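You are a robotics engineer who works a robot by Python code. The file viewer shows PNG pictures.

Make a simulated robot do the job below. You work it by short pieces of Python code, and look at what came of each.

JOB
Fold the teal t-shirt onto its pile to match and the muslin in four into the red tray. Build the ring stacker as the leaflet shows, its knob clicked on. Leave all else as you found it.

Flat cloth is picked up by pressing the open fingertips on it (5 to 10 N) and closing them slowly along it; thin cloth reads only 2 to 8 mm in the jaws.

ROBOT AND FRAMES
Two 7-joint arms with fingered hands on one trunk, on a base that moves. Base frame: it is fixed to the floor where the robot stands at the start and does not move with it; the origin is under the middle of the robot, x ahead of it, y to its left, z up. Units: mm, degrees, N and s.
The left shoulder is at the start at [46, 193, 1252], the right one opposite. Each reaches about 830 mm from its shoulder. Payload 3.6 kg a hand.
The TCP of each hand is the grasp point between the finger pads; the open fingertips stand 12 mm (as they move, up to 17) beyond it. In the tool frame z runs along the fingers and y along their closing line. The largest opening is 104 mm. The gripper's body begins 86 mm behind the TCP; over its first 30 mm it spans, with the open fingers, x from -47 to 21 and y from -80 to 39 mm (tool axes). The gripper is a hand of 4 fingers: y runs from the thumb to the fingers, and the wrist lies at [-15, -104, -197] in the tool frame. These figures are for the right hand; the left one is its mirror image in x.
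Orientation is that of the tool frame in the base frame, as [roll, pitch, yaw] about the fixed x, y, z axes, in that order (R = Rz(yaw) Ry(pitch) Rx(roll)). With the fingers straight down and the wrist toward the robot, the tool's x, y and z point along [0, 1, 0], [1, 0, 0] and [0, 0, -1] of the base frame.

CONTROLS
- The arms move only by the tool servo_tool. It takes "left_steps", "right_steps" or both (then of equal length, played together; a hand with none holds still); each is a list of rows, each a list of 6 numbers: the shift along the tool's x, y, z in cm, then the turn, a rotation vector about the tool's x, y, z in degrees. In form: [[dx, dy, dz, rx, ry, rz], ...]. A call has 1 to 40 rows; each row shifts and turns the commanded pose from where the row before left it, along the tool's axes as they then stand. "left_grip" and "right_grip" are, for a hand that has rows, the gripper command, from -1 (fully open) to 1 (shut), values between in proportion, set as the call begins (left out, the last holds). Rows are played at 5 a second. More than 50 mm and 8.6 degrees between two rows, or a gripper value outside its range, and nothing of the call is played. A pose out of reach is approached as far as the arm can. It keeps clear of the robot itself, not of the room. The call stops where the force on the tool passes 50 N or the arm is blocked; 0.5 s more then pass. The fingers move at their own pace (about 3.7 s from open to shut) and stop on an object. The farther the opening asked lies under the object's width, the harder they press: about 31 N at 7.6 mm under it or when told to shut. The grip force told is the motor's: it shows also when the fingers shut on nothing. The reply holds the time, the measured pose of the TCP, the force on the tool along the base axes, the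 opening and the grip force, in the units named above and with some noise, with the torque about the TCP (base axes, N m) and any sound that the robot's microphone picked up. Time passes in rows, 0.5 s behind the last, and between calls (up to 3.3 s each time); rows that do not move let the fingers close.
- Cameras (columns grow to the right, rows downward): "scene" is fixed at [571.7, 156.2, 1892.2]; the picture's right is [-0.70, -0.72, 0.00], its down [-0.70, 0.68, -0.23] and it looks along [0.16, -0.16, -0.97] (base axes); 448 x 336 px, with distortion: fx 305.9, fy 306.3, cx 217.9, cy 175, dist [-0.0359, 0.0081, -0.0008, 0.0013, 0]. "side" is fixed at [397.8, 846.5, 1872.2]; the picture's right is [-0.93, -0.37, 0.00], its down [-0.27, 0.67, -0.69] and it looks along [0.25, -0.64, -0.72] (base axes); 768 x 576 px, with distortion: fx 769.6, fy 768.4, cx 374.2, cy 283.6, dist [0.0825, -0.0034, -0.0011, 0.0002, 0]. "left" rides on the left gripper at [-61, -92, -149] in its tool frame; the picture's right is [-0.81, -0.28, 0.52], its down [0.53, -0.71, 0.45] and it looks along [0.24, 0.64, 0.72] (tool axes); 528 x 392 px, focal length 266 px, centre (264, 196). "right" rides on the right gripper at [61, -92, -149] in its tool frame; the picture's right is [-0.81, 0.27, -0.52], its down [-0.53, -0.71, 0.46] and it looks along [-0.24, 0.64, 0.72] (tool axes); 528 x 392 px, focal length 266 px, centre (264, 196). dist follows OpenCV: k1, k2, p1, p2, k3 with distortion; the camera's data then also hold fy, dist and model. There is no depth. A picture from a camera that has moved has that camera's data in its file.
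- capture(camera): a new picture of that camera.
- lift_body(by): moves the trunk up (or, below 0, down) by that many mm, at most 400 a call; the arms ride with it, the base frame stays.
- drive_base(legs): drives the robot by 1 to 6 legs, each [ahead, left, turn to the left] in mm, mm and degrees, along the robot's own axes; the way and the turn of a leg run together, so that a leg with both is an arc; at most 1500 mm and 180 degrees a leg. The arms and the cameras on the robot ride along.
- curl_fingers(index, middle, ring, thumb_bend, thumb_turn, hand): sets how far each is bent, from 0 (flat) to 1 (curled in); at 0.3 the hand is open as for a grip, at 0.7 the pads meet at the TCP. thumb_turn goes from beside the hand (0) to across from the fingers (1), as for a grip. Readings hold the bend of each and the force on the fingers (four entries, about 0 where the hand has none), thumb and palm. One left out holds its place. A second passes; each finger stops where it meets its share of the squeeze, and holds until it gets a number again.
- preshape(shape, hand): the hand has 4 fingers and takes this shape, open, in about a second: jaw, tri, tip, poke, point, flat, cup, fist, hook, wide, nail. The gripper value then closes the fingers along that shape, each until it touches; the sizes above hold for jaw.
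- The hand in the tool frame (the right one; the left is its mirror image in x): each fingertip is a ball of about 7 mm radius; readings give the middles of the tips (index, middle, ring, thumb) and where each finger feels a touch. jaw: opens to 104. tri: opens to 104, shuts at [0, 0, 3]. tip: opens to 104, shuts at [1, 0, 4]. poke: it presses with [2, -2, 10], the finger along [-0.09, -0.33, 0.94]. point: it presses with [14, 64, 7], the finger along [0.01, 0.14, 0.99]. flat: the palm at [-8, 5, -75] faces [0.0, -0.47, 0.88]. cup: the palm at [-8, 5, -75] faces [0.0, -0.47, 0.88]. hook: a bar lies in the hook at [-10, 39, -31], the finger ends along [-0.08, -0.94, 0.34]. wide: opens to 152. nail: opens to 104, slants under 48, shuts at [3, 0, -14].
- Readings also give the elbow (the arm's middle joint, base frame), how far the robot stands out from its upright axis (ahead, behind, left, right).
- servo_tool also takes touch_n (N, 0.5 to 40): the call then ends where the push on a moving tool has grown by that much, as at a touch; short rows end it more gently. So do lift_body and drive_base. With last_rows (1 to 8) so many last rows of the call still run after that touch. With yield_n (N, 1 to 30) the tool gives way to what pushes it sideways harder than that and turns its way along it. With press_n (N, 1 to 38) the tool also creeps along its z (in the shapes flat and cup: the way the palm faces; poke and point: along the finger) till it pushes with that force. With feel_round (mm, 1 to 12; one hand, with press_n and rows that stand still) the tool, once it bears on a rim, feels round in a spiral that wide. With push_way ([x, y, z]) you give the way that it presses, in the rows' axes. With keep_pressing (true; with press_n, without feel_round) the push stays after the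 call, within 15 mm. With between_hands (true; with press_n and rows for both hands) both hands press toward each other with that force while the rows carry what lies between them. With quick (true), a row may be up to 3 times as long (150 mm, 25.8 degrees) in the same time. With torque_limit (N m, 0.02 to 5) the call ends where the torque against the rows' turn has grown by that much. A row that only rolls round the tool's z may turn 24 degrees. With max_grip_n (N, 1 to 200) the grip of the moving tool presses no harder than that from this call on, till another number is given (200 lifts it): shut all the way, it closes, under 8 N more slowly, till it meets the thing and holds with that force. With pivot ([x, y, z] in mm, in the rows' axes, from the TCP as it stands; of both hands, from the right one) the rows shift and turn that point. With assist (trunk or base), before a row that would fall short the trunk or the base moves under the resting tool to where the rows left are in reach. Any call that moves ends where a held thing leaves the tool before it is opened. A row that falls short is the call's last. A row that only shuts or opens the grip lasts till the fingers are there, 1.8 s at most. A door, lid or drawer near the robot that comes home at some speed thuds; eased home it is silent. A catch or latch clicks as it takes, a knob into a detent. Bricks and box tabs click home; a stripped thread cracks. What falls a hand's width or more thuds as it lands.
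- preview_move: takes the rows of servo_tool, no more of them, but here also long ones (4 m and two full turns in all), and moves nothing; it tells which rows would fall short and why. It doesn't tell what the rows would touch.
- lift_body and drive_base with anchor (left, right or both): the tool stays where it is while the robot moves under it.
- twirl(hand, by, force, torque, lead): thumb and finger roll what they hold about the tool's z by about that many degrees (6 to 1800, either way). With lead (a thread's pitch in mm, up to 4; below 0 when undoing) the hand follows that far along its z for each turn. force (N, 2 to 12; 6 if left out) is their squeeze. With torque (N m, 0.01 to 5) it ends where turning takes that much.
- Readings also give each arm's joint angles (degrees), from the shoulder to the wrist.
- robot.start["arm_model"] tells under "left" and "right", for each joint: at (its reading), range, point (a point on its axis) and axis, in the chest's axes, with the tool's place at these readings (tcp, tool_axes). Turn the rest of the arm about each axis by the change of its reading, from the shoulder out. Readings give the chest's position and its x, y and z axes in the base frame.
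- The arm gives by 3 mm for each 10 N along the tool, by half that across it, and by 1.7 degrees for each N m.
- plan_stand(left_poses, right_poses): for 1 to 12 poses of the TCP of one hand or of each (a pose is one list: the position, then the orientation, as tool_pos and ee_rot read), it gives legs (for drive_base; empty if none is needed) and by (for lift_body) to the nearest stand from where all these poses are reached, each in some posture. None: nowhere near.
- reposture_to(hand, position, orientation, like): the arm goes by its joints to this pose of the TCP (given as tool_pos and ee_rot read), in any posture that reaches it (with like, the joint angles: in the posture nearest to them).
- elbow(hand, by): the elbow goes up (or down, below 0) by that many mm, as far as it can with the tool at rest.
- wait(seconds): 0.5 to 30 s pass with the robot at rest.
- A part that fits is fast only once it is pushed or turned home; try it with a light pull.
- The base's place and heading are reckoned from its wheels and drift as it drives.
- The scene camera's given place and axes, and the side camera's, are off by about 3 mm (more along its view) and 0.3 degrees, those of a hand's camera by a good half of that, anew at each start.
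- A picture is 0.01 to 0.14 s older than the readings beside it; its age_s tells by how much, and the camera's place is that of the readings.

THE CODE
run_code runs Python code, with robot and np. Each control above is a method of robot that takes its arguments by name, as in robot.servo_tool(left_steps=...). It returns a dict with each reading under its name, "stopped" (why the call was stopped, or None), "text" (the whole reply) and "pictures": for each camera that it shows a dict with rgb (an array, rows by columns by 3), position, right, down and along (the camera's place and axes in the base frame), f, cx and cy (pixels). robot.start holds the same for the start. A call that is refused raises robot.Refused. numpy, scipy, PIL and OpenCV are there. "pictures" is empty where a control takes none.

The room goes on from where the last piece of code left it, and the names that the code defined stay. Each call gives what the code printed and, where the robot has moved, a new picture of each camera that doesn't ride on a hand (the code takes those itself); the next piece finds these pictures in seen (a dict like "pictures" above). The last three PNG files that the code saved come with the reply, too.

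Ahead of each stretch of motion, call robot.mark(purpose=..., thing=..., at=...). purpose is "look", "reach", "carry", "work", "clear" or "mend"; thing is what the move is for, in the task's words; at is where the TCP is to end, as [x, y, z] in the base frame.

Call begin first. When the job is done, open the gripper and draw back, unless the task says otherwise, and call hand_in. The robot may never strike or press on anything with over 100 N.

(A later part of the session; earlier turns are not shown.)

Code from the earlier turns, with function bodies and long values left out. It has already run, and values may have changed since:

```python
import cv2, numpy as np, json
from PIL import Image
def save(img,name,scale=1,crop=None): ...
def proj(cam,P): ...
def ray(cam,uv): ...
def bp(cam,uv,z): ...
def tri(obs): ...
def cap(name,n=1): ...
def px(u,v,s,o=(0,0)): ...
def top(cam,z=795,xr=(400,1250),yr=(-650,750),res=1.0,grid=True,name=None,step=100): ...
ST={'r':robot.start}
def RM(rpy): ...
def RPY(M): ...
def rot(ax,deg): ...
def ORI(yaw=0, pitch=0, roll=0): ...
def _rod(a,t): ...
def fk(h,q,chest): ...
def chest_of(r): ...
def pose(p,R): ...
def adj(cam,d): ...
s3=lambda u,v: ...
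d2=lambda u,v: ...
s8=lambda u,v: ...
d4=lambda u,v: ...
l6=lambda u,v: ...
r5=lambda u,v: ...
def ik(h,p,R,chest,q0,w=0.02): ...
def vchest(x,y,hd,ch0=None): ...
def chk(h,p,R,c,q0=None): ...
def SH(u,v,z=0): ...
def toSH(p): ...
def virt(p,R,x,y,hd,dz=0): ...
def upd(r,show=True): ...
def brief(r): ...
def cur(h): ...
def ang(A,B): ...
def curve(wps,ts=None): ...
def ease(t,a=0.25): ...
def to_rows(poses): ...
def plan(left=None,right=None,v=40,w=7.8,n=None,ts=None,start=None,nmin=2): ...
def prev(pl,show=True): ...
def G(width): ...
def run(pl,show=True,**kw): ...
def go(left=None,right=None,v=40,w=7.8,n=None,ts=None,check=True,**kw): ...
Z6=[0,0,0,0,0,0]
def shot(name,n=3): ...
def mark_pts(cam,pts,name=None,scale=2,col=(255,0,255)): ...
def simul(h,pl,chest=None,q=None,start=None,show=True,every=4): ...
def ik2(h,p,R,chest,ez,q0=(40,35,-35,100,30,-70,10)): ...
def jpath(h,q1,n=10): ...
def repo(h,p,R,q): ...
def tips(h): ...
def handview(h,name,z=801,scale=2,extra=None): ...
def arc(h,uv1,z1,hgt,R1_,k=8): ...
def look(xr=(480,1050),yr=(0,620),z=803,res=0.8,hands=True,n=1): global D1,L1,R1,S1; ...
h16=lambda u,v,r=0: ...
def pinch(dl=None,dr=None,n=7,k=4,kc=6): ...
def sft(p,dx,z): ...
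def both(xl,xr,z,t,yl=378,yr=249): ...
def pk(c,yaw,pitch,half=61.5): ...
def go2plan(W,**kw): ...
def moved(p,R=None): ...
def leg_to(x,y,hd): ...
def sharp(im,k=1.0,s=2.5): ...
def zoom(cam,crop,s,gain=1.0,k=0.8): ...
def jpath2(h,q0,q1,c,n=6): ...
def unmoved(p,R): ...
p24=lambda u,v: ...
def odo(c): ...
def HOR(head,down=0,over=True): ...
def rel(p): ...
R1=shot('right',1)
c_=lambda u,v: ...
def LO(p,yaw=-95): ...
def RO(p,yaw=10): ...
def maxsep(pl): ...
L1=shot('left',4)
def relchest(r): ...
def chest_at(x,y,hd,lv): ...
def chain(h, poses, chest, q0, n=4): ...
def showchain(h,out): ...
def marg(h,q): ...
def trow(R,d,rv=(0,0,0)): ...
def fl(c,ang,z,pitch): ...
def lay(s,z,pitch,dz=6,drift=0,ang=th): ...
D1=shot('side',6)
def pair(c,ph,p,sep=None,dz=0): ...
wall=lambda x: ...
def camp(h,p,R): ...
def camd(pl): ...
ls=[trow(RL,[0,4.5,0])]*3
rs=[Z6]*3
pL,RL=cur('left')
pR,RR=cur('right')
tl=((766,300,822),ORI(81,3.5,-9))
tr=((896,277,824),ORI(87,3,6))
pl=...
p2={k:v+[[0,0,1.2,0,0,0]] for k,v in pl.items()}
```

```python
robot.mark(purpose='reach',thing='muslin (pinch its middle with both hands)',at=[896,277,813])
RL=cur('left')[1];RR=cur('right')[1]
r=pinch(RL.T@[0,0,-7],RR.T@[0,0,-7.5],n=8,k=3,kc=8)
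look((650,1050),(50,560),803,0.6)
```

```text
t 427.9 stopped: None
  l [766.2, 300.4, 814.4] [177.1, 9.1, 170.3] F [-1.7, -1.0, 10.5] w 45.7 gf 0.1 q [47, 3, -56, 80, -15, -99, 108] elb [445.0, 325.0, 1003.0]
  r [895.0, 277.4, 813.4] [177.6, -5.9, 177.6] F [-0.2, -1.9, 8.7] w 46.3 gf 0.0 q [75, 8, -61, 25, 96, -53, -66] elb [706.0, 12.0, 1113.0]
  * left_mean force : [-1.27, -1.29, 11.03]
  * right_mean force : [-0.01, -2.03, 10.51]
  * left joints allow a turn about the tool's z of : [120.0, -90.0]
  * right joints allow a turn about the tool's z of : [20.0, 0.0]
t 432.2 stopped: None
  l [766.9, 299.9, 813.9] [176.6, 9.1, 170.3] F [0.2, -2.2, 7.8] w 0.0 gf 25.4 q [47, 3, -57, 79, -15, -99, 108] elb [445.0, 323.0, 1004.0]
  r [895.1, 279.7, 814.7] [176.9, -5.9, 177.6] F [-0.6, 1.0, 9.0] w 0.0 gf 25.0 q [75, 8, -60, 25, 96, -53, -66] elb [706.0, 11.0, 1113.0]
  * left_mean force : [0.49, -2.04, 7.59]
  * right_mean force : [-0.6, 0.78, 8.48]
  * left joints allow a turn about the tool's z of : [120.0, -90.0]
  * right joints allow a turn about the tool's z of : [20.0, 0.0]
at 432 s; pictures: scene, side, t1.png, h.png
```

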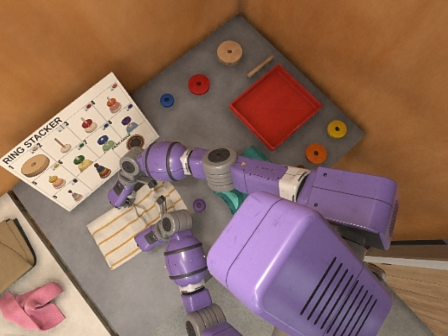

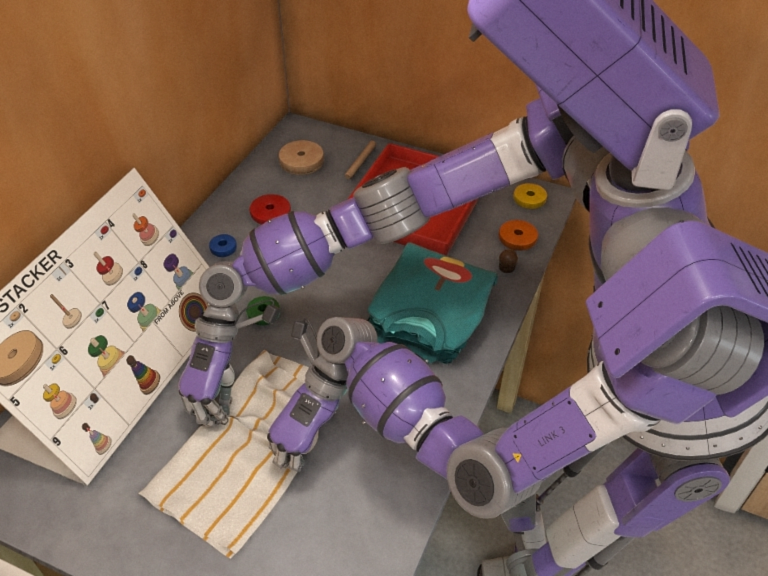

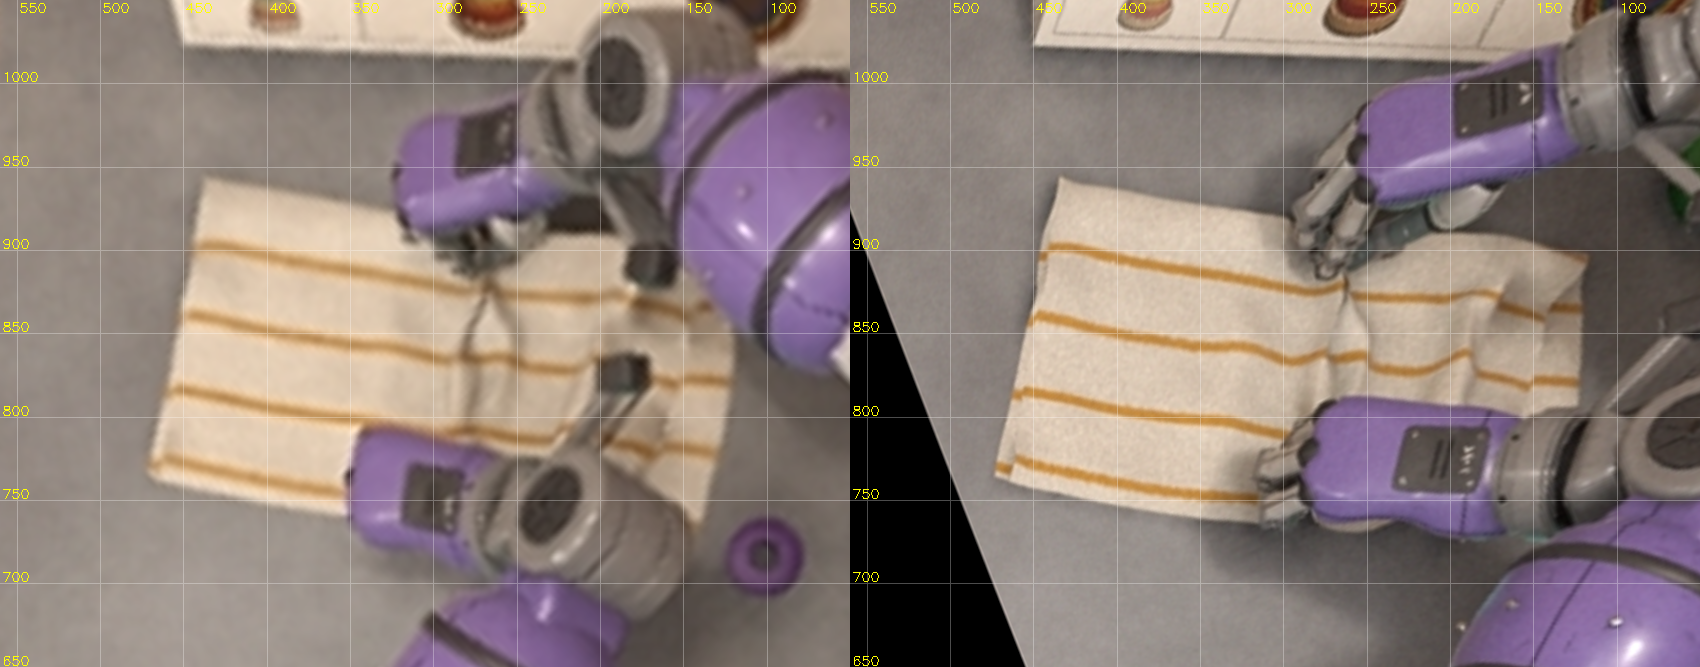

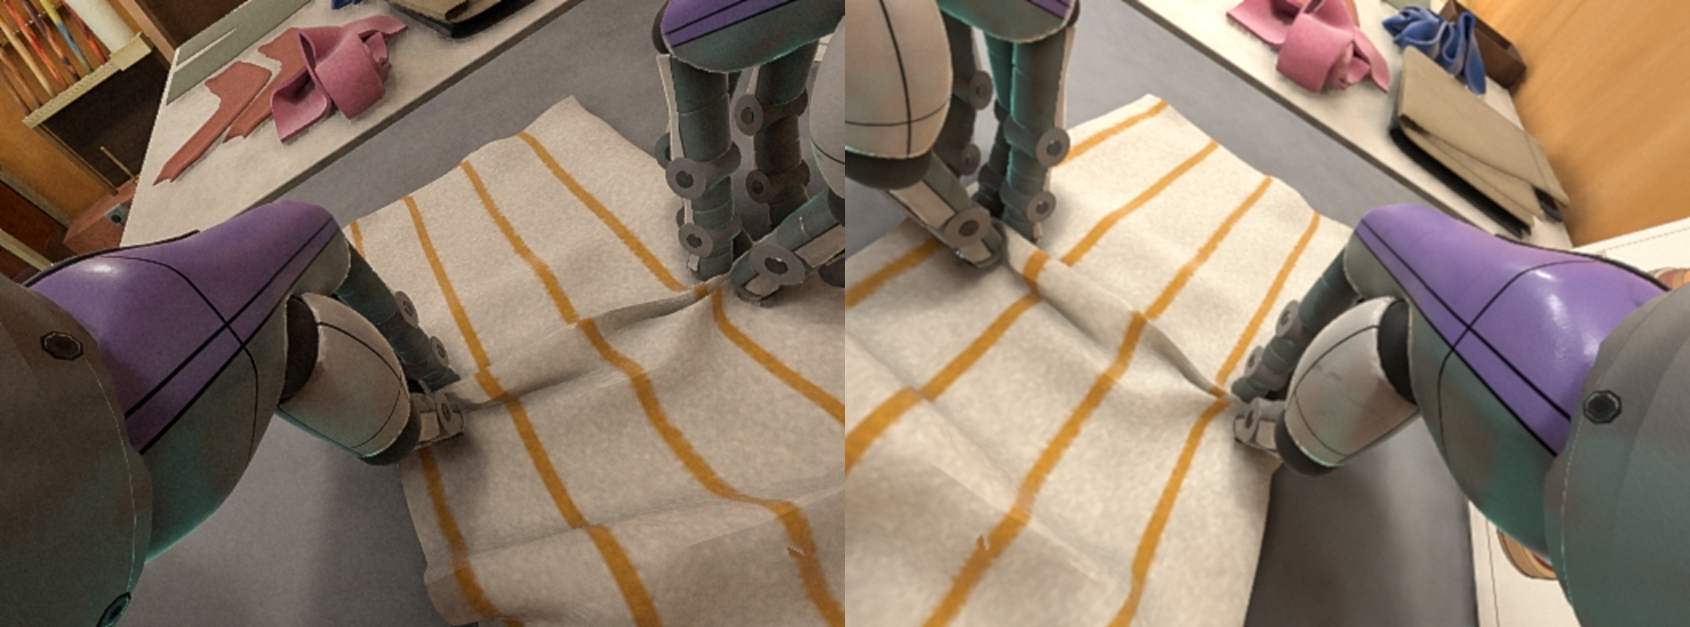

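```python
pL0,RL0=cur('left');pR0,RR0=cur('right');d=pL0-pR0;SEP=np.linalg.norm(d[:2]);PH0=np.degrees(np.arctan2(-d[0],d[1]));print(SEP,PH0)
c0=(pL0+pR0)/2
ch=chest_of(ST['r']);bx,by,bh=ST['r']['robot x, y, heading']
W=[pair(c0+[0,0,46],PH0,0),pair((818,277,950),74,6),pair((780,238,1030),60,14),pair((732,190,1070),51,22)]
qs={}
for i,h in enumerate(('left','right')):
    out=chain(h,[w[i] for w in W],ch,ST['r'][h+'_joint angles']);showchain(h,out);qs[h]=out[-1][0]
nb=(290,-110,-28)
print('after drive',moved((732,190,1070)).round())
chT=(moved(ch[0]),rot([0,0,1],nb[2]-bh)@ch[1])
W2=[pair((620,-356,985),-2.5,18),pair((680,-359,925),-2.5,15),pair((770,-363,875),-2.5,12),pair((858,-367,828),-2.5,10)]
for i,h in enumerate(('left','right')):
    p,R=moved(*W[-1][i])
    for ez in (1200,1100,1030,980):
        q,e=ik2(h,p,R,chT,ez,qs[h]);el=fk(h,q,chT)[2][3]
        print(h,'ez',ez,q.round(),round(e,1),el.round(),'gap',round(el[1]-wall(el[0])))
        out=chain(h,[w[i] for w in W2],chT,q)
        print('     ',[(round(o[1],1),o[2].round().tolist(),round(o[2][1]-wall(o[2][0])),round(marg(h,o[0]))) for o in out])
```

```text
129.78166280334065 81.04573447388803
    l [  49    3  -55   87  -14 -107  104] err 0.0 elbow [ 451.  331. 1010.]
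    l [  47    1  -50  103  -27 -115   85] err 0.0 elbow [ 448.  317. 1005.]
    l [  41   -3  -49  121  -41 -115   59] err 0.0 elbow [431. 286. 990.]
    l [  36   -4  -59  134  -53 -115   49] err 0.0 elbow [411. 266. 980.]
    r [ 76  16 -63  43  93 -54 -52] err 0.0 elbow [ 720.  -29. 1119.]
    r [ 75  33 -63  77  85 -50 -25] err 0.0 elbow [ 732. -121. 1132.]
    r [ 68  52 -56 112  63 -46  13] err 0.0 elbow [ 708. -222. 1147.]
    r [ 54  67 -45 137  41 -44  40] err 0.0 elbow [ 662. -298. 1166.]
after drive [ 625. -358. 1070.]
left ez 1200 [  36.   -4.  -58.  133.  -53. -115.   49.] 0.9 [496. -56. 980.] gap 484
      [(np.float64(0.0), [471.0, 0.0, 961.0], 539, 10), (np.float64(0.0), [491.0, 24.0, 963.0], 564, 22), (np.float64(0.0), [530.0, 23.0, 976.0], 564, 34), (np.float64(0.0), [571.0, 0.0, 998.0], 543, 33)]
left ez 1100 [  36.   -4.  -58.  134.  -53. -115.   49.] 0.5 [496. -56. 980.] gap 484
      [(np.float64(0.0), [471.0, 0.0, 961.0], 539, 10), (np.float64(0.0), [491.0, 24.0, 963.0], 564, 22), (np.float64(0.0), [530.0, 23.0, 976.0], 564, 34), (np.float64(0.0), [570.0, 0.0, 998.0], 543, 33)]
left ez 1030 [  36.   -4.  -59.  134.  -53. -115.   49.] 0.2 [495. -56. 980.] gap 484
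      [(np.float64(0.0), [471.0, 0.0, 961.0], 539, 10), (np.float64(0.0), [491.0, 24.0, 963.0], 564, 22), (np.float64(0.0), [530.0, 23.0, 976.0], 564, 34), (np.float64(0.0), [570.0, 0.0, 998.0], 543, 33)]
left ez 980 [  36.   -4.  -59.  134.  -53. -115.   49.] 0.0 [495. -55. 980.] gap 484
      [(np.float64(0.0), [471.0, 0.0, 961.0], 539, 10), (np.float64(0.0), [491.0, 24.0, 963.0], 564, 22), (np.float64(0.0), [530.0, 23.0, 976.0], 564, 34), (np.float64(0.0), [570.0, 0.0, 998.0], 543, 33)]
right ez 1200 [ 69.  71. -63. 137.  37. -40.  48.] 0.0 [ 193. -602. 1200.] gap -75
      [(np.float64(0.0), [197.0, -594.0, 1168.0], -67, 14), (np.float64(0.0), [259.0, -579.0, 1129.0], -49, 31), (np.float64(0.0), [350.0, -546.0, 1115.0], -13, 58), (np.float64(0.0), [447.0, -466.0, 1110.0], 72, 19)]
right ez 1100 [ 38.  55. -24. 137.  46. -55.  26.] 0.0 [ 195. -561. 1100.] gap -34
      [(np.float64(0.0), [179.0, -542.0, 1077.0], -15, 14), (np.float64(0.0), [238.0, -519.0, 1044.0], 10, 31), (np.float64(0.0), [329.0, -489.0, 1037.0], 44, 50), (np.float64(0.0), [435.0, -435.0, 1069.0], 103, 19)]
right ez 1030 [ 30.  38.  -9. 137.  47. -69.  10.] 0.0 [ 219. -503. 1030.] gap 25
      [(np.float64(0.0), [188.0, -478.0, 1014.0], 49, 14), (np.float64(0.0), [242.0, -461.0, 999.0], 68, 31), (np.float64(0.0), [332.0, -442.0, 1006.0], 90, 40), (np.float64(0.0), [436.0, -412.0, 1057.0], 125, 19)]
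right ez 980 [ 29.  17.   2. 137.  44. -85.  -6.] 0.0 [ 269. -420.  980.] gap 110
      [(np.float64(0.0), [225.0, -389.0, 967.0], 140, 14), (np.float64(0.0), [266.0, -382.0, 967.0], 148, 31), (np.float64(0.0), [347.0, -382.0, 987.0], 151, 28), (np.float64(0.0), [442.0, -386.0, 1050.0], 152, 19)]
at 432 s; pictures: none, as the robot has not moved
```

```python
robot.mark(purpose='carry',thing='muslin (lift by its middle so the halves fall together)',at=[float(v) for v in pair((826,286,880),79,2)[1][0].round()])
w1=pair(c0+[0,0,25],PH0,0,sep=SEP-1);w2=pair((826,286,880),79,2,sep=SEP-1)
pl=plan(left=[w1[0],w2[0]],right=[w1[1],w2[1]],v=18)
print(prev(pl))
r=run(pl)
look((650,1050),(50,560),803,0.6)
```

```text
rows 5 every row is in reach
True
t 433.6 stopped: None
  l [762.7, 299.9, 876.1] [174.7, 8.8, 167.9] F [0.6, -0.8, -0.3] w 0.0 gf 25.3 q [49, 4, -56, 91, -16, -109, 101] elb [449.0, 335.0, 1009.0]
  r [888.5, 271.5, 875.7] [175.5, -5.7, 175.4] F [-1.2, -0.7, -0.5] w 0.0 gf 25.3 q [74, 22, -63, 56, 89, -52, -43] elb [724.0, -64.0, 1113.0]
  * left joints allow a turn about the tool's z of : [290.0, -40.0]
  * right joints allow a turn about the tool's z of : [60.0, -20.0]
at 435 s; pictures: scene, side, t1.png, h.png
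```

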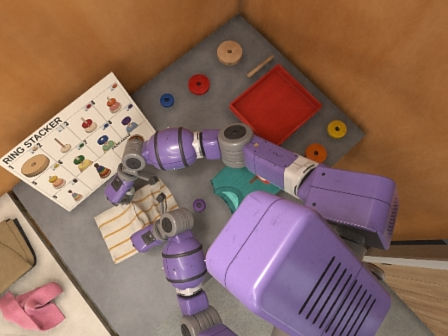

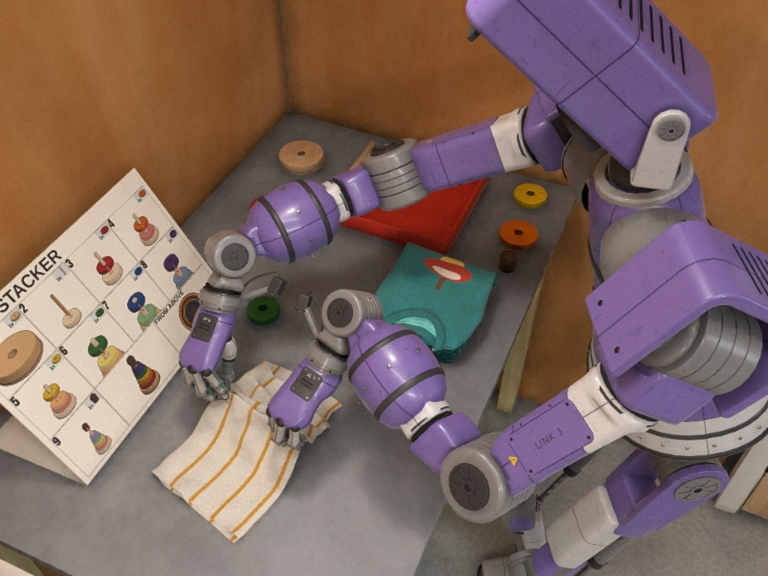

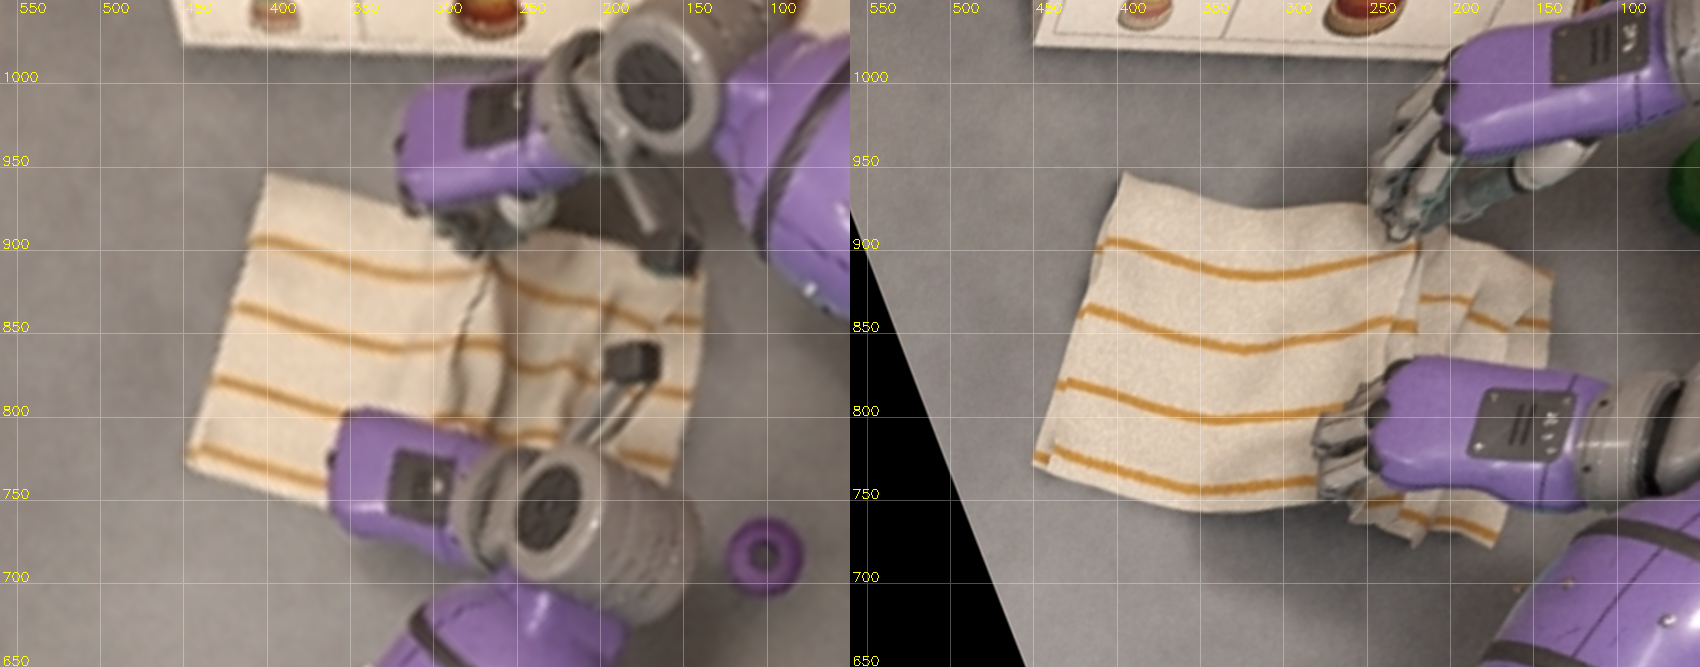

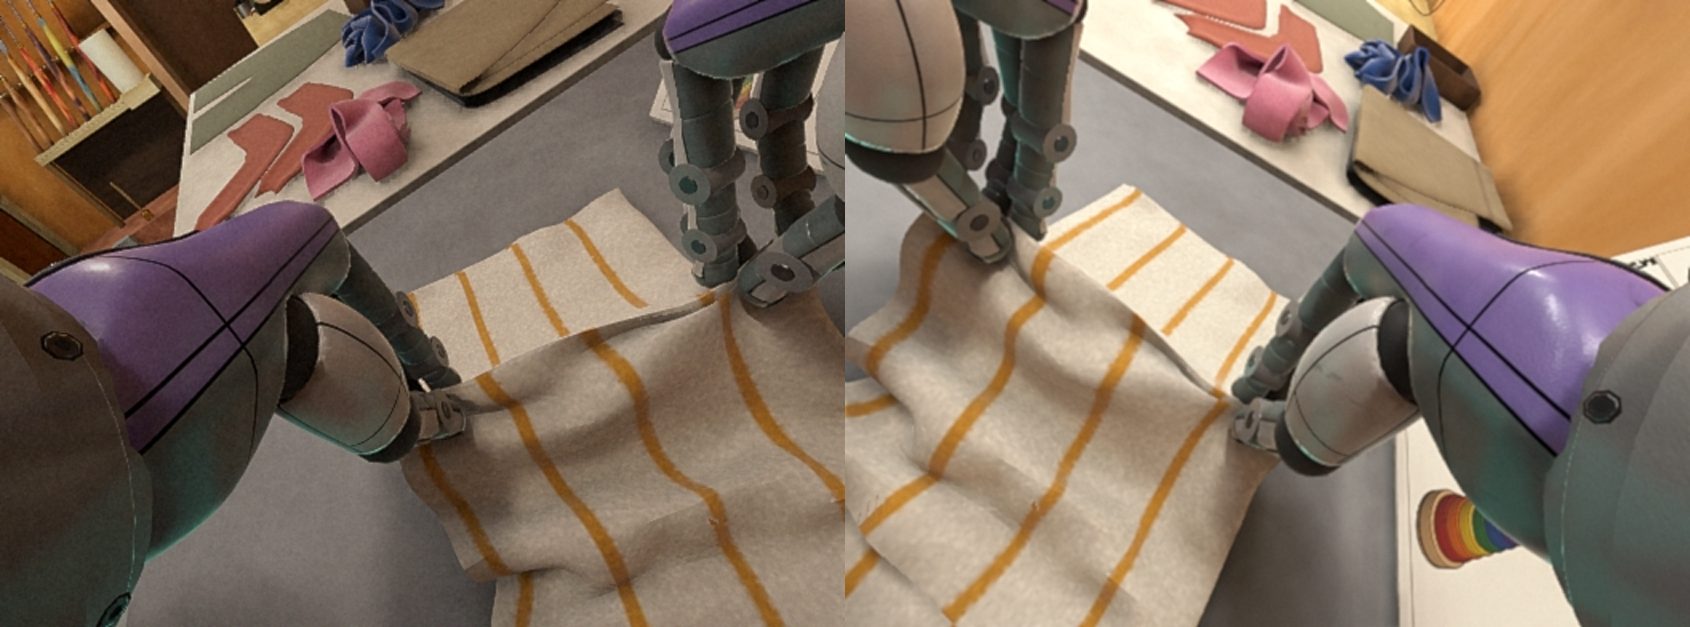

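```python
ch=chest_of(ST['r']);bx,by,bh=ST['r']['robot x, y, heading']
for nb in [(290,-110,-28),(290,-85,-32),(300,-70,-36),(310,-60,-30)]:
  for cx,pp in [(630,24),(650,28)]:
    chT=(moved(ch[0]),rot([0,0,1],nb[2]-bh)@ch[1])
    wT=pair((cx,-357,1062),-2.5,pp);w0=[unmoved(*w) for w in wT]
    cc=(w0[0][0]+w0[1][0])/2;ph=-2.5-(nb[2]-bh)
    W=[pair((815,275,950),74,8),pair((cc+[815,275,1100])/2+[0,0,-50],(ph+74)/2,(pp+8)/2),pair(cc,ph,pp)]
    print(nb,cx,pp,cc.round(),ph)
    W2=[pair((cx-8,-356,980),-2.5,18),pair((685,-359,925),-2.5,15),pair((770,-363,875),-2.5,12),pair((858,-367,828),-2.5,12)]
    for i,h in enumerate(('left','right')):
        out=chain(h,[w[i] for w in W],ch,ST['r'][h+'_joint angles']);q=out[-1][0]
        if h=='right': q,e=ik2(h,*wT[i],chT,985,q)
        el=fk(h,q,chT)[2][3]
        o2=chain(h,[w[i] for w in W2],chT,q)
        print('   ',h[0],'err',[round(o[1],1) for o in out],q.round(),el.round(),'gap',round(el[1]-wall(el[0])),'| lay',[(int(o[1]),int(o[2][2]),round(o[2][1]-wall(o[2][0])),round(marg(h,o[0]))) for o in o2])
```

```text
(290, -110, -28) 630 24 [ 734.  195. 1062.] 51.0
    l err [np.float64(0.0), np.float64(0.0), np.float64(0.0)] [  37.   -1.  -61.  133.  -52. -114.   52.] [507. -42. 978.] gap 498 | lay [(0, 962, 543, 9), (0, 965, 566, 21), (0, 978, 568, 35), (0, 997, 548, 34)]
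    r err [np.float64(0.0), np.float64(0.0), np.float64(0.0)] [ 26.  22.  -1. 136.  44. -76.  -3.] [ 245. -436.  985.] gap 93 | lay [(0, 976, 113, 14), (0, 973, 124, 32), (0, 989, 132, 32), (0, 1043, 144, 22)]
(290, -110, -28) 650 28 [ 746.  211. 1062.] 51.0
    l err [np.float64(0.0), np.float64(0.0), np.float64(0.0)] [  40.    4.  -62.  132.  -51. -112.   56.] [531. -28. 983.] gap 513 | lay [(0, 967, 547, 9), (0, 968, 569, 20), (0, 981, 571, 35), (0, 1000, 551, 36)]
    r err [np.float64(0.0), np.float64(0.0), np.float64(0.0)] [ 26.  22.  -4. 133.  43. -69.  -4.] [ 244. -436.  985.] gap 93 | lay [(0, 979, 103, 17), (0, 976, 113, 32), (0, 992, 125, 33), (0, 1044, 140, 22)]
(290, -85, -32) 630 24 [ 745.  209. 1062.] 55.0
    l err [np.float64(0.0), np.float64(0.0), np.float64(0.0)] [  38.   -2.  -59.  130.  -54. -115.   53.] [511. -41. 981.] gap 500 | lay [(0, 963, 543, 8), (0, 965, 567, 21), (0, 977, 570, 34), (0, 997, 552, 34)]
    r err [np.float64(0.0), np.float64(0.0), np.float64(0.0)] [ 30.  18.  -1. 130.  47. -78. -10.] [ 251. -404.  985.] gap 125 | lay [(0, 974, 146, 20), (0, 975, 154, 36), (0, 999, 159, 28), (0, 1077, 165, 6)]
(290, -85, -32) 650 28 [ 756.  226. 1062.] 55.0
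    l err [np.float64(0.0), np.float64(0.0), np.float64(0.0)] [  40.    2.  -60.  129.  -52. -113.   57.] [536. -28. 985.] gap 514 | lay [(0, 968, 547, 8), (0, 968, 569, 19), (0, 980, 573, 34), (0, 1000, 555, 35)]
    r err [np.float64(0.0), np.float64(0.0), np.float64(0.0)] [ 30.  19.  -4. 128.  46. -71. -11.] [ 250. -404.  985.] gap 125 | lay [(0, 979, 135, 23), (0, 978, 144, 38), (0, 1001, 152, 30), (0, 1078, 163, 6)]
(300, -70, -36) 630 24 [ 743.  222. 1062.] 59.0
    l err [np.float64(0.0), np.float64(0.0), np.float64(0.0)] [  36.   -4.  -57.  129.  -58. -115.   52.] [514. -43. 979.] gap 497 | lay [(0, 962, 542, 8), (0, 963, 567, 19), (0, 973, 571, 33), (0, 991, 557, 34)]
    r err [np.float64(0.0), np.float64(0.0), np.float64(0.0)] [ 33.  15.  -2. 127.  49. -80. -14.] [ 260. -381.  985.] gap 149 | lay [(0, 973, 170, 23), (0, 977, 176, 33), (0, 1004, 178, 25), (0, 1120, 174, -13)]
(300, -70, -36) 650 28 [ 752.  239. 1062.] 59.0
    l err [np.float64(0.0), np.float64(0.0), np.float64(0.0)] [  39.    1.  -58.  129.  -56. -114.   56.] [540. -32. 983.] gap 510 | lay [(0, 966, 545, 7), (0, 965, 569, 18), (0, 976, 575, 32), (0, 994, 560, 36)]
    r err [np.float64(0.0), np.float64(0.0), np.float64(0.0)] [ 33.  16.  -4. 124.  49. -73. -16.] [ 258. -381.  985.] gap 148 | lay [(0, 978, 158, 26), (0, 979, 166, 35), (0, 1006, 171, 27), (0, 1120, 174, -13)]
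(310, -60, -30) 630 24 [ 759.  164. 1062.] 53.0
    l err [np.float64(0.0), np.float64(0.0), np.float64(0.0)] [  39.   -8.  -63.  124.  -55. -115.   55.] [516. -35. 987.] gap 505 | lay [(0, 968, 546, 8), (0, 968, 569, 20), (0, 979, 573, 28), (0, 1000, 557, 29)]
    r err [np.float64(0.0), np.float64(0.0), np.float64(0.0)] [ 27.  21.   8. 131.  53. -79. -13.] [ 258. -384.  985.] gap 145 | lay [(0, 974, 169, 19), (0, 973, 176, 36), (0, 992, 179, 31), (0, 1052, 180, 17)]
(310, -60, -30) 650 28 [ 770.  180. 1062.] 53.0
    l err [np.float64(0.0), np.float64(0.0), np.float64(0.0)] [  42.   -4.  -64.  123.  -54. -113.   58.] [540. -25. 990.] gap 517 | lay [(0, 972, 549, 8), (0, 970, 571, 18), (0, 981, 576, 30), (0, 1002, 560, 30)]
    r err [np.float64(0.0), np.float64(0.0), np.float64(0.0)] [ 27.  21.   5. 129.  53. -72. -15.] [ 257. -384.  985.] gap 145 | lay [(0, 979, 156, 22), (0, 977, 165, 36), (0, 994, 170, 33), (0, 1052, 177, 17)]
at 435 s; pictures: none, as the robot has not moved
```

```python
nb=(310,-60,-30)
SEP=SEP-1
cc=np.array([762,168,1064.]);ph=53
W=[pair((820,280,950),76,8),pair((795,232,1030),65,17),pair(cc,ph,25)]
pl=plan(left=[w[0] for w in W],right=[w[1] for w in W],v=30,w=5)
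print(maxsep(pl),camd(pl))
robot.mark(purpose='carry',thing='muslin (to the red tray)',at=[float(v) for v in W[-1][1][0].round()])
if prev(pl):
    r=run(pl)
    look((500,1000),(-150,500),900,0.8)
```

```text
128.96224280946583 [58. 58. 58. 57. 56. 56. 56. 57. 57. 57. 58. 58. 58. 58.]
rows 14 every row is in reach
t 437.8 stopped: None
  l [710.6, 205.7, 1063.8] [151.2, 7.8, 138.5] F [1.9, -3.1, 0.0] w 0.0 gf 25.1 q [41, -7, -63, 124, -54, -115, 56] elb [435.0, 261.0, 990.0]
  r [815.2, 128.8, 1063.4] [152.0, -2.8, 152.0] F [-1.6, 0.3, -0.2] w 0.0 gf 24.9 q [53, 73, -47, 130, 49, -30, 30] elb [651.0, -317.0, 1187.0]
  * left joints allow a turn about the tool's z of : [320.0, -20.0]
  * right joints allow a turn about the tool's z of : [130.0, 0.0]
at 439 s; pictures: scene, side, t1.png, h.png
```

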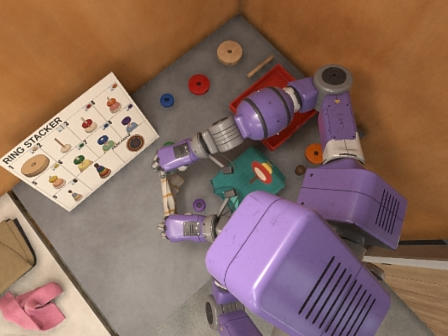

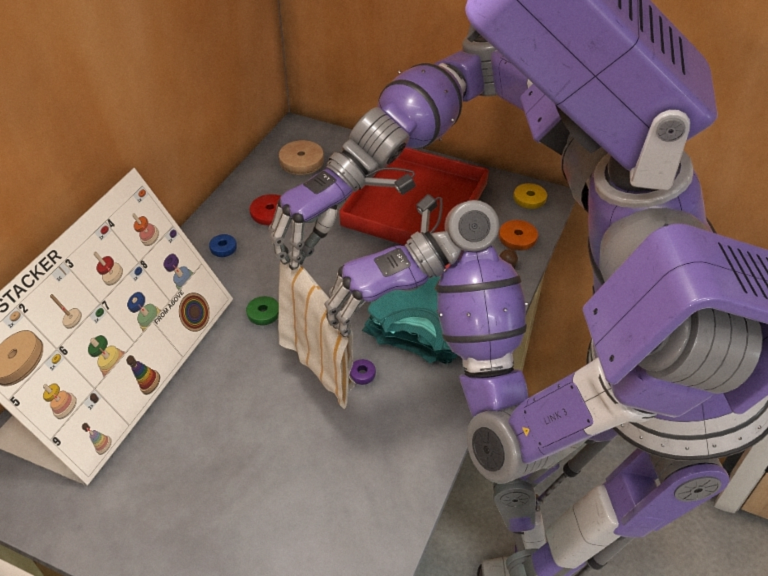

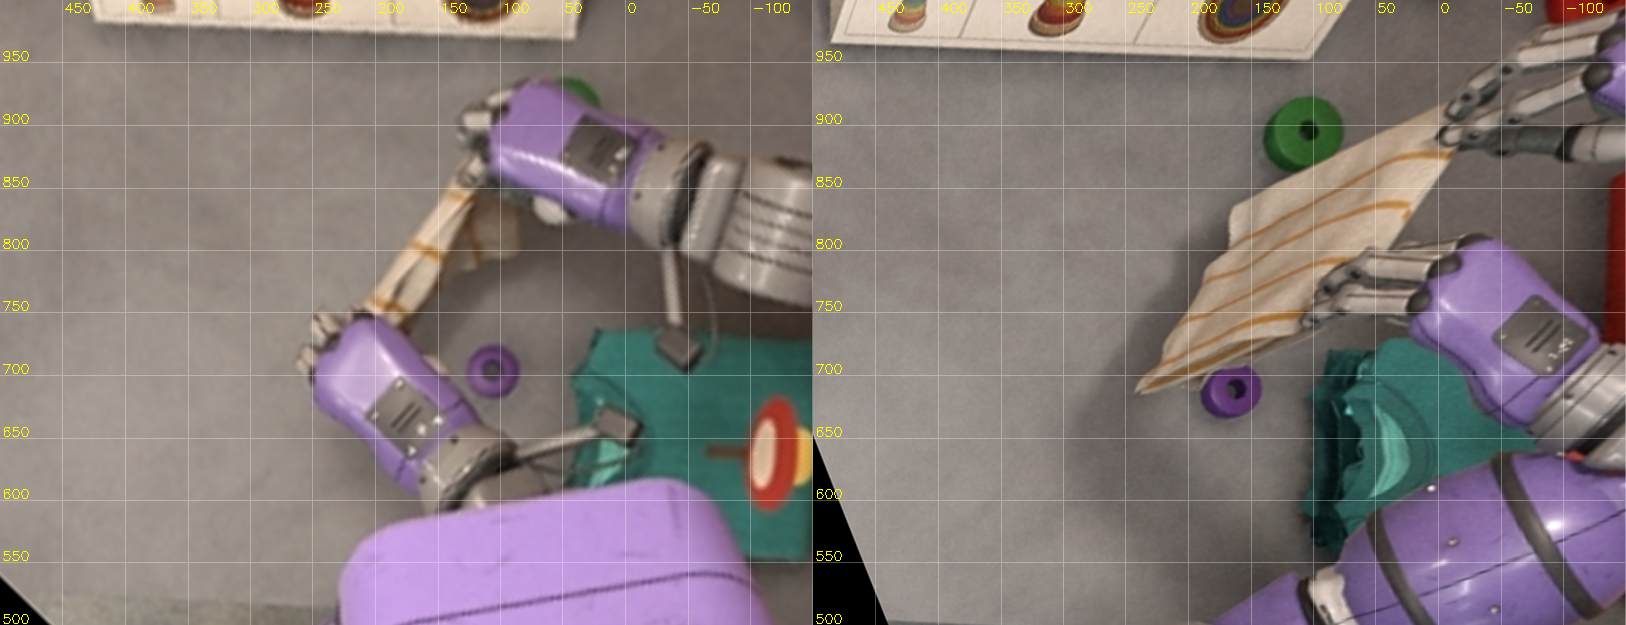

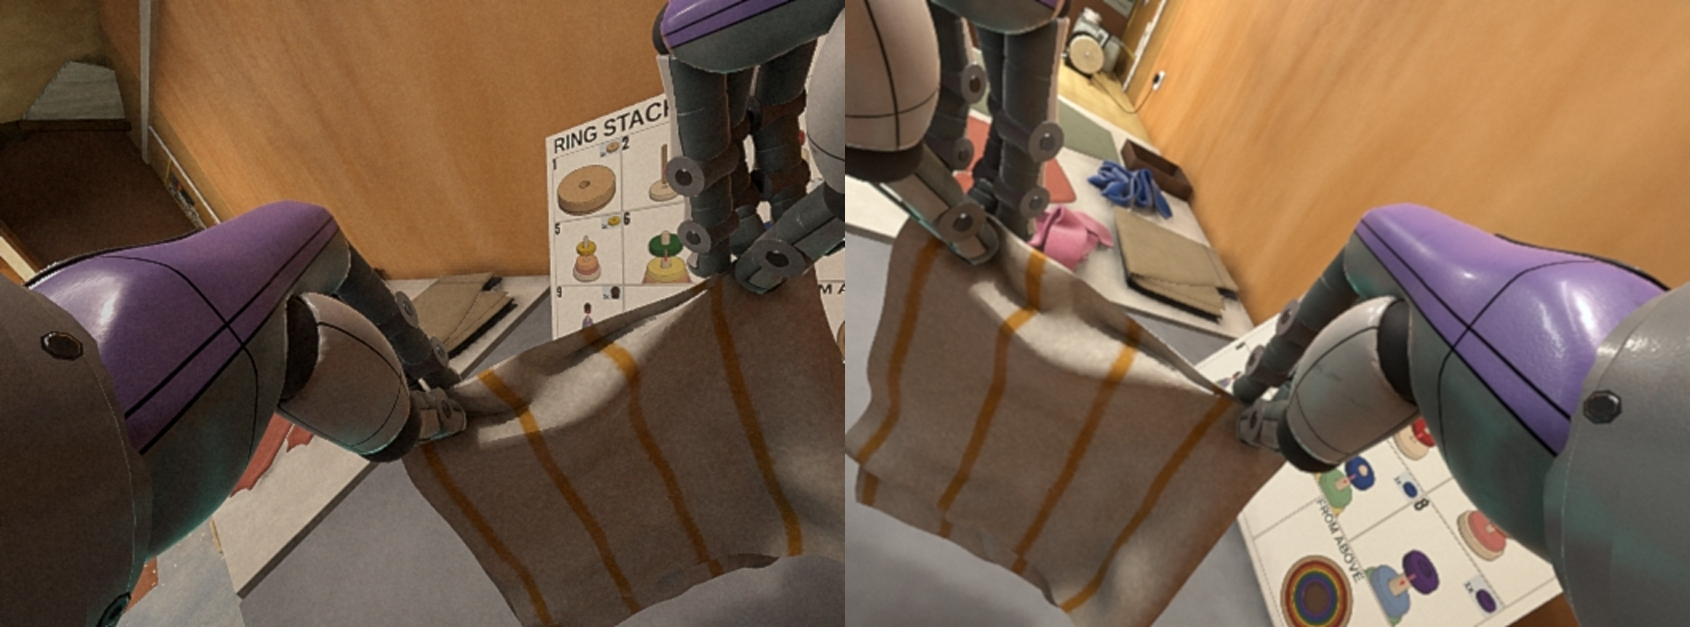

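```python
Lc=odo(L1);Rc=odo(R1)
print(tri([(D1,(345,406)),(Rc,h16(857,503,1))]))
print(tri([(Lc,h16(797,556)),(Rc,h16(1066,607,1))]))
print(tri([(Lc,h16(707,572)),(Rc,h16(1018,567,1))]))
print(tri([(Lc,h16(637,610)),(Rc,h16(942,510,1))]))
Image.fromarray(zoom(D1,(240,220,400,420),5)).save('z.png')
leg=leg_to(*nb);print(leg)
ch=chest_of(ST['r']);bx,by,bh=ST['r']['robot x, y, heading']
q,e=ik2('right',*cur('right'),ch,990,ST['r']['right_joint angles']);el=fk('right',q,ch)[2][3];print(q.round(),el.round())
for s in np.linspace(0,1,6):
    th=leg[2]*s;d=rot([0,0,1],bh+th/2)@np.array([leg[0]*s,leg[1]*s,0])*np.sinc(np.radians(th)/2/np.pi)
    M=rot([0,0,1],th);f=lambda p:(M@(np.array(p)-[bx,by,0])+[bx,by,0]+d).round()
    print(f((bx,by,0)),'cloth',f(cc),'relb',f(el),round(f(el)[1]-wall(f(el)[0])),'lelb',f(ST['r']['left_elbow']))
print({k:v for k,v in ST['r'].items() if 'stand' in k or 'out' in k})
```

```text
(array([698.5, 214.5, 865. ]), array([1.9, 1.9]))
(array([785. , 116.7, 922.4]), array([1.9, 1.9]))
(array([774.5, 156. , 889.1]), array([0.9, 0.9]))
(array([727. , 163.5, 929.1]), array([4.5, 4.5]))
[-18.762274018611375, -134.5050756037862, -55.5]
[ 27.  23.   6. 130.  54. -76. -13.] [ 576. -169.  990.]
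[333.  68.   0.] cloth [ 762.  168. 1064.] relb [ 576. -169.  990.] 374 lelb [435. 261. 990.]
[339.  42.   0.] cloth [ 779.   57. 1064.] relb [ 532. -238.  990.] 303 lelb [476. 211. 990.]
[339.  15.   0.] cloth [ 774.  -55. 1064.] relb [ 475. -297.  990.] 242 lelb [506. 155. 990.]
[334. -12.   0.] cloth [ 747. -164. 1064.] relb [ 407. -344.  990.] 192 lelb [525.  93. 990.]
[325. -37.   0.] cloth [ 701. -266. 1064.] relb [ 332. -377.  990.] 156 lelb [532.  29. 990.]
[310. -60.   0.] cloth [ 635. -357. 1064.] relb [ 252. -395.  990.] 134 lelb [526. -35. 990.]
{'stands out': [500.0, 260.0, 260.0, 560.0], "left joints allow a turn about the tool's z of": [320.0, -20.0], "right joints allow a turn about the tool's z of": [130.0, 0.0]}
at 439 s; pictures: z.png
```

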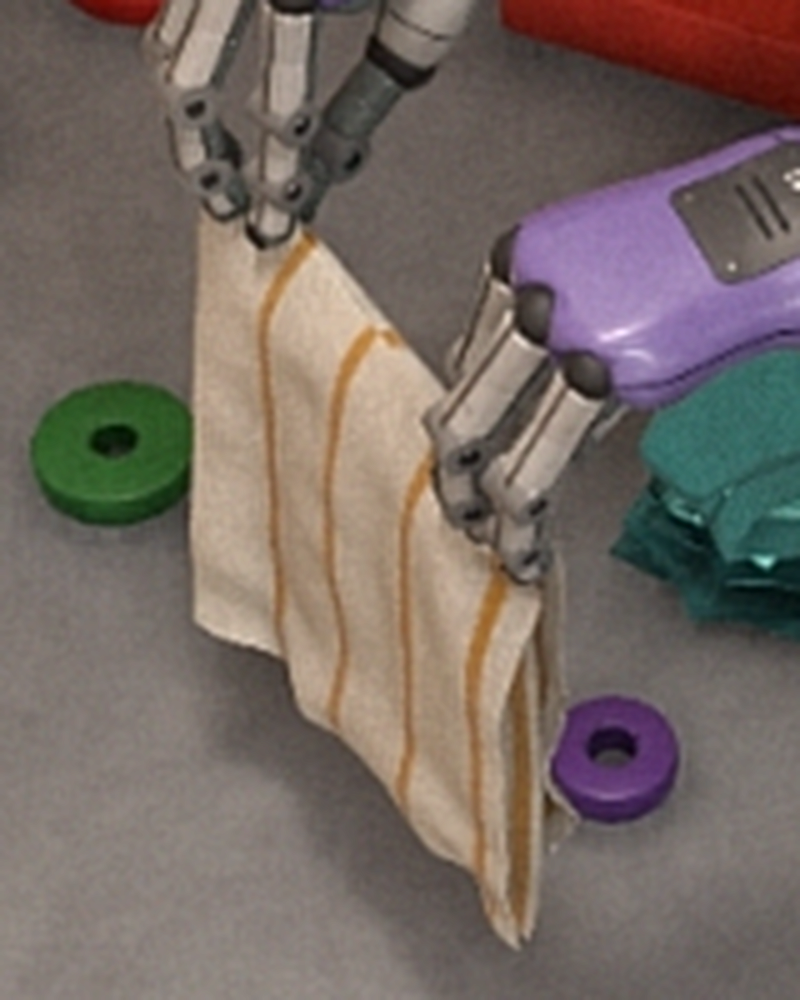

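```python
D1=shot('side',4);L1=shot('left',4);R1=shot('right',4);Lc=odo(L1);Rc=odo(R1)
a=zoom(R1,(0,200,200,392),5,1.8);b=zoom(L1,(250,200,528,392),5,1.8)
Image.fromarray(np.hstack([b,a])).save('z.png')
# front view on the hanging plane
n=np.array([np.cos(np.radians(53)),np.sin(np.radians(53)),0]);e=np.array([-n[1],n[0],0])
def front(cam,off,res=0.4):
    U,V=np.meshgrid(np.arange(130,-130,-res),np.arange(1090,840,-res))
    P=(np.array([762,168,0])+off*n)[None,None]+U[...,None]*e+V[...,None]*np.array([0,0,1])
    uv=proj(cam,P.reshape(-1,3)).reshape(U.shape+(2,)).astype(np.float32)
    im=cv2.remap(cam['rgb'],uv[...,0],uv[...,1],cv2.INTER_CUBIC)
    for z in range(860,1090,20):
        r=int((1090-z)/res);cv2.line(im,(0,r),(25,r),(255,255,0),1);cv2.putText(im,str(z),(28,r+4),0,0.4,(255,255,0),1)
    return im
Image.fromarray(np.hstack([front(D1,5),np.clip(front(Rc,-12)*1.6,0,255).astype(np.uint8),np.clip(front(Lc,-12)*1.6,0,255).astype(np.uint8)])).save('f.png')
```

```text
at 439 s; pictures: f.png
```

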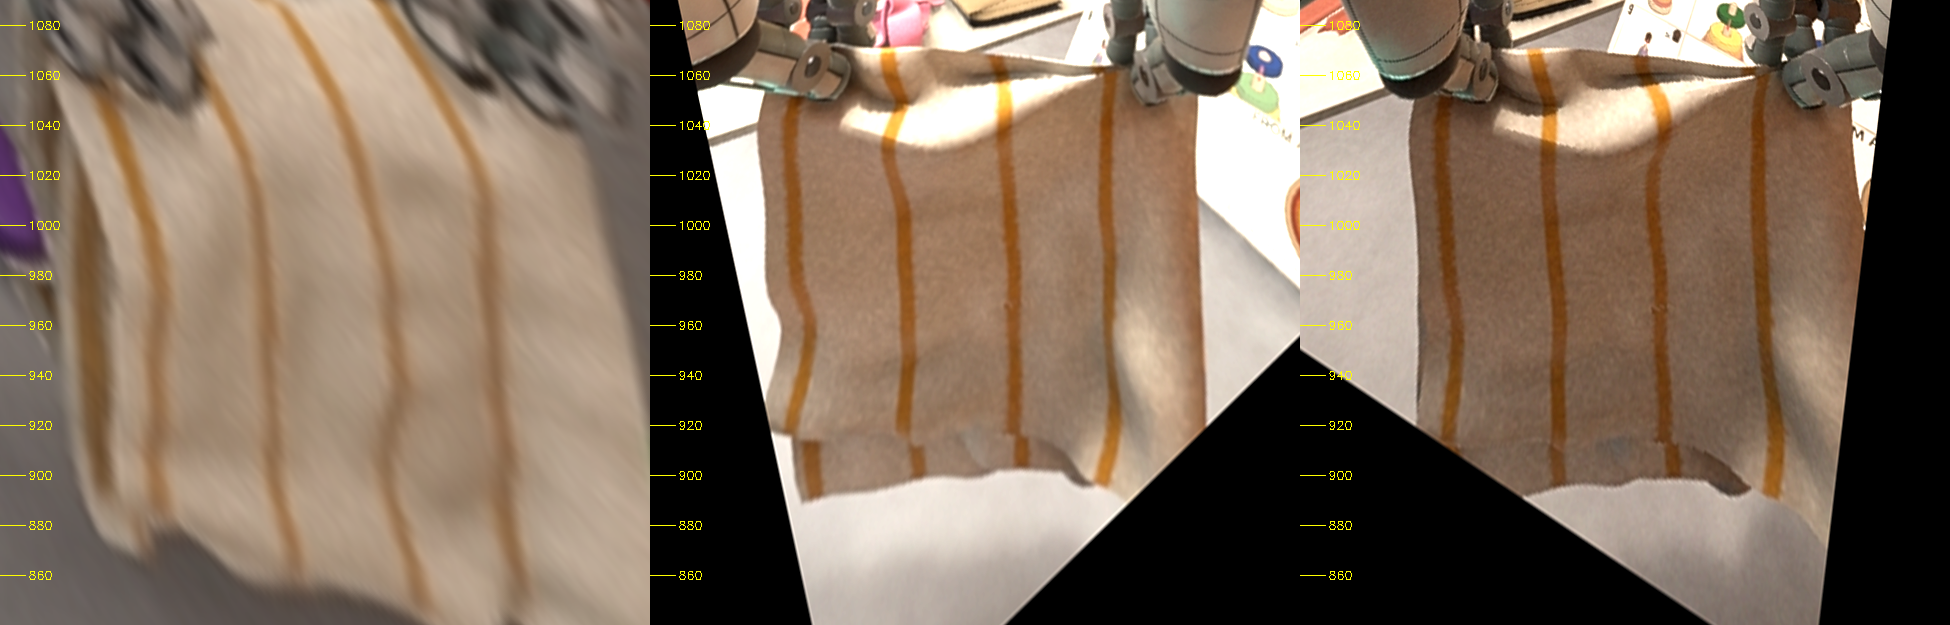

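```python
w=pair((766,170,1080),53,30)
pl=plan(left=[w[0]],right=[w[1]],v=12,w=3)
robot.mark(purpose='carry',thing='muslin (to the red tray)',at=[640,-420,1080])
ok=prev(pl)
if ok:
    r=run(pl)
    if not r['stopped']:
        r=upd(robot.elbow(hand='right',by=float(995-ST['r']['right_elbow'][2])))
print(ST['r']['stands out'])
```

```text
rows 2 every row is in reach
t 440.2 stopped: None
  l [714.5, 208.6, 1079.9] [146.6, 7.6, 137.9] F [0.9, -3.1, -0.7] w 0.0 gf 25.4 q [42, -6, -65, 124, -57, -115, 55] elb [442.0, 266.0, 994.0]
  r [817.4, 130.4, 1079.6] [147.0, -1.7, 151.5] F [-1.1, -0.2, -0.3] w 0.0 gf 25.2 q [49, 74, -43, 131, 41, -26, 36] elb [645.0, -323.0, 1187.0]
  * left joints allow a turn about the tool's z of : [320.0, -20.0]
  * right joints allow a turn about the tool's z of : [70.0, 0.0]
t 442.6 stopped: None
  l [714.6, 208.3, 1079.8] [146.6, 7.6, 137.9] F [1.0, -3.1, 0.0] w 0.0 gf 24.6 q [42, -6, -65, 124, -57, -115, 55] elb [443.0, 265.0, 993.0]
  r [818.6, 130.1, 1080.1] [146.9, -1.7, 151.3] F [-0.9, -0.5, -0.5] w 0.0 gf 24.8 q [25, 27, 5, 131, 56, -68, -10] elb [576.0, -191.0, 997.0]
[500.0, 260.0, 260.0, 410.0]
at 443 s; pictures: scene, side
```

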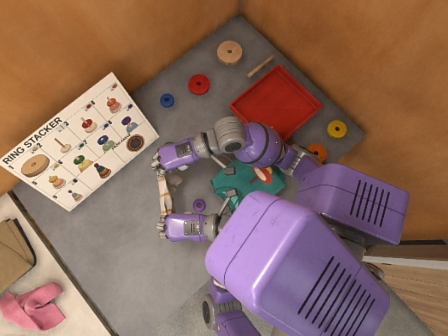

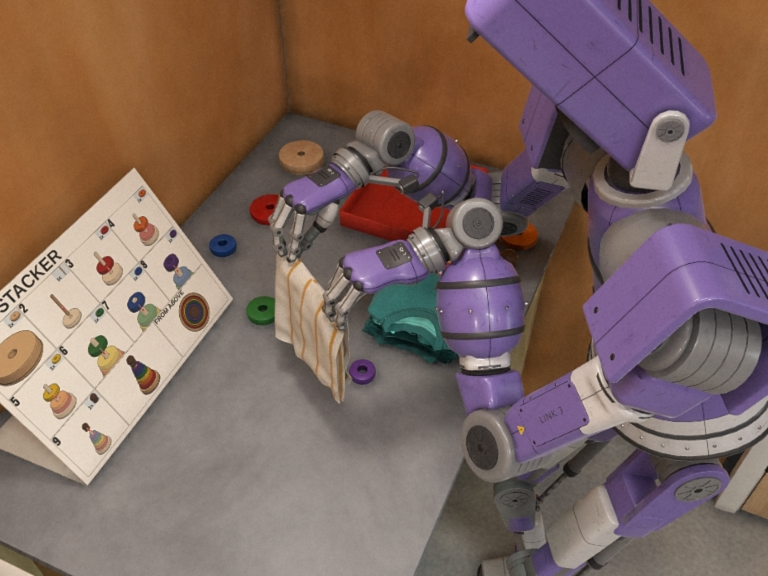

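```python
leg=leg_to(310,-60,-30);print(leg)
r=upd(robot.drive_base(legs=[leg]));print(ST['r']['robot x, y, heading'])
look((450,1000),(-560,0),820,0.8)
```

```text
[-18.76635779634424, -134.40113651978035, -55.5]
t 450.1 stopped: None
  l [636.9, -297.7, 1079.7] [146.6, 7.6, 81.3] F [-1.4, -2.0, -0.1] w 0.0 gf 24.8 q [42, -6, -65, 124, -57, -115, 55] elb [534.0, -40.0, 993.0]
  r [628.7, -426.8, 1079.8] [146.9, -1.6, 94.6] F [-1.0, 0.3, -0.1] w 0.0 gf 25.0 q [25, 27, 5, 132, 56, -67, -10] elb [226.0, -402.0, 997.0]
[312.1, -57.6, -31.3]
at 454 s; pictures: scene, side, t1.png, h.png
```

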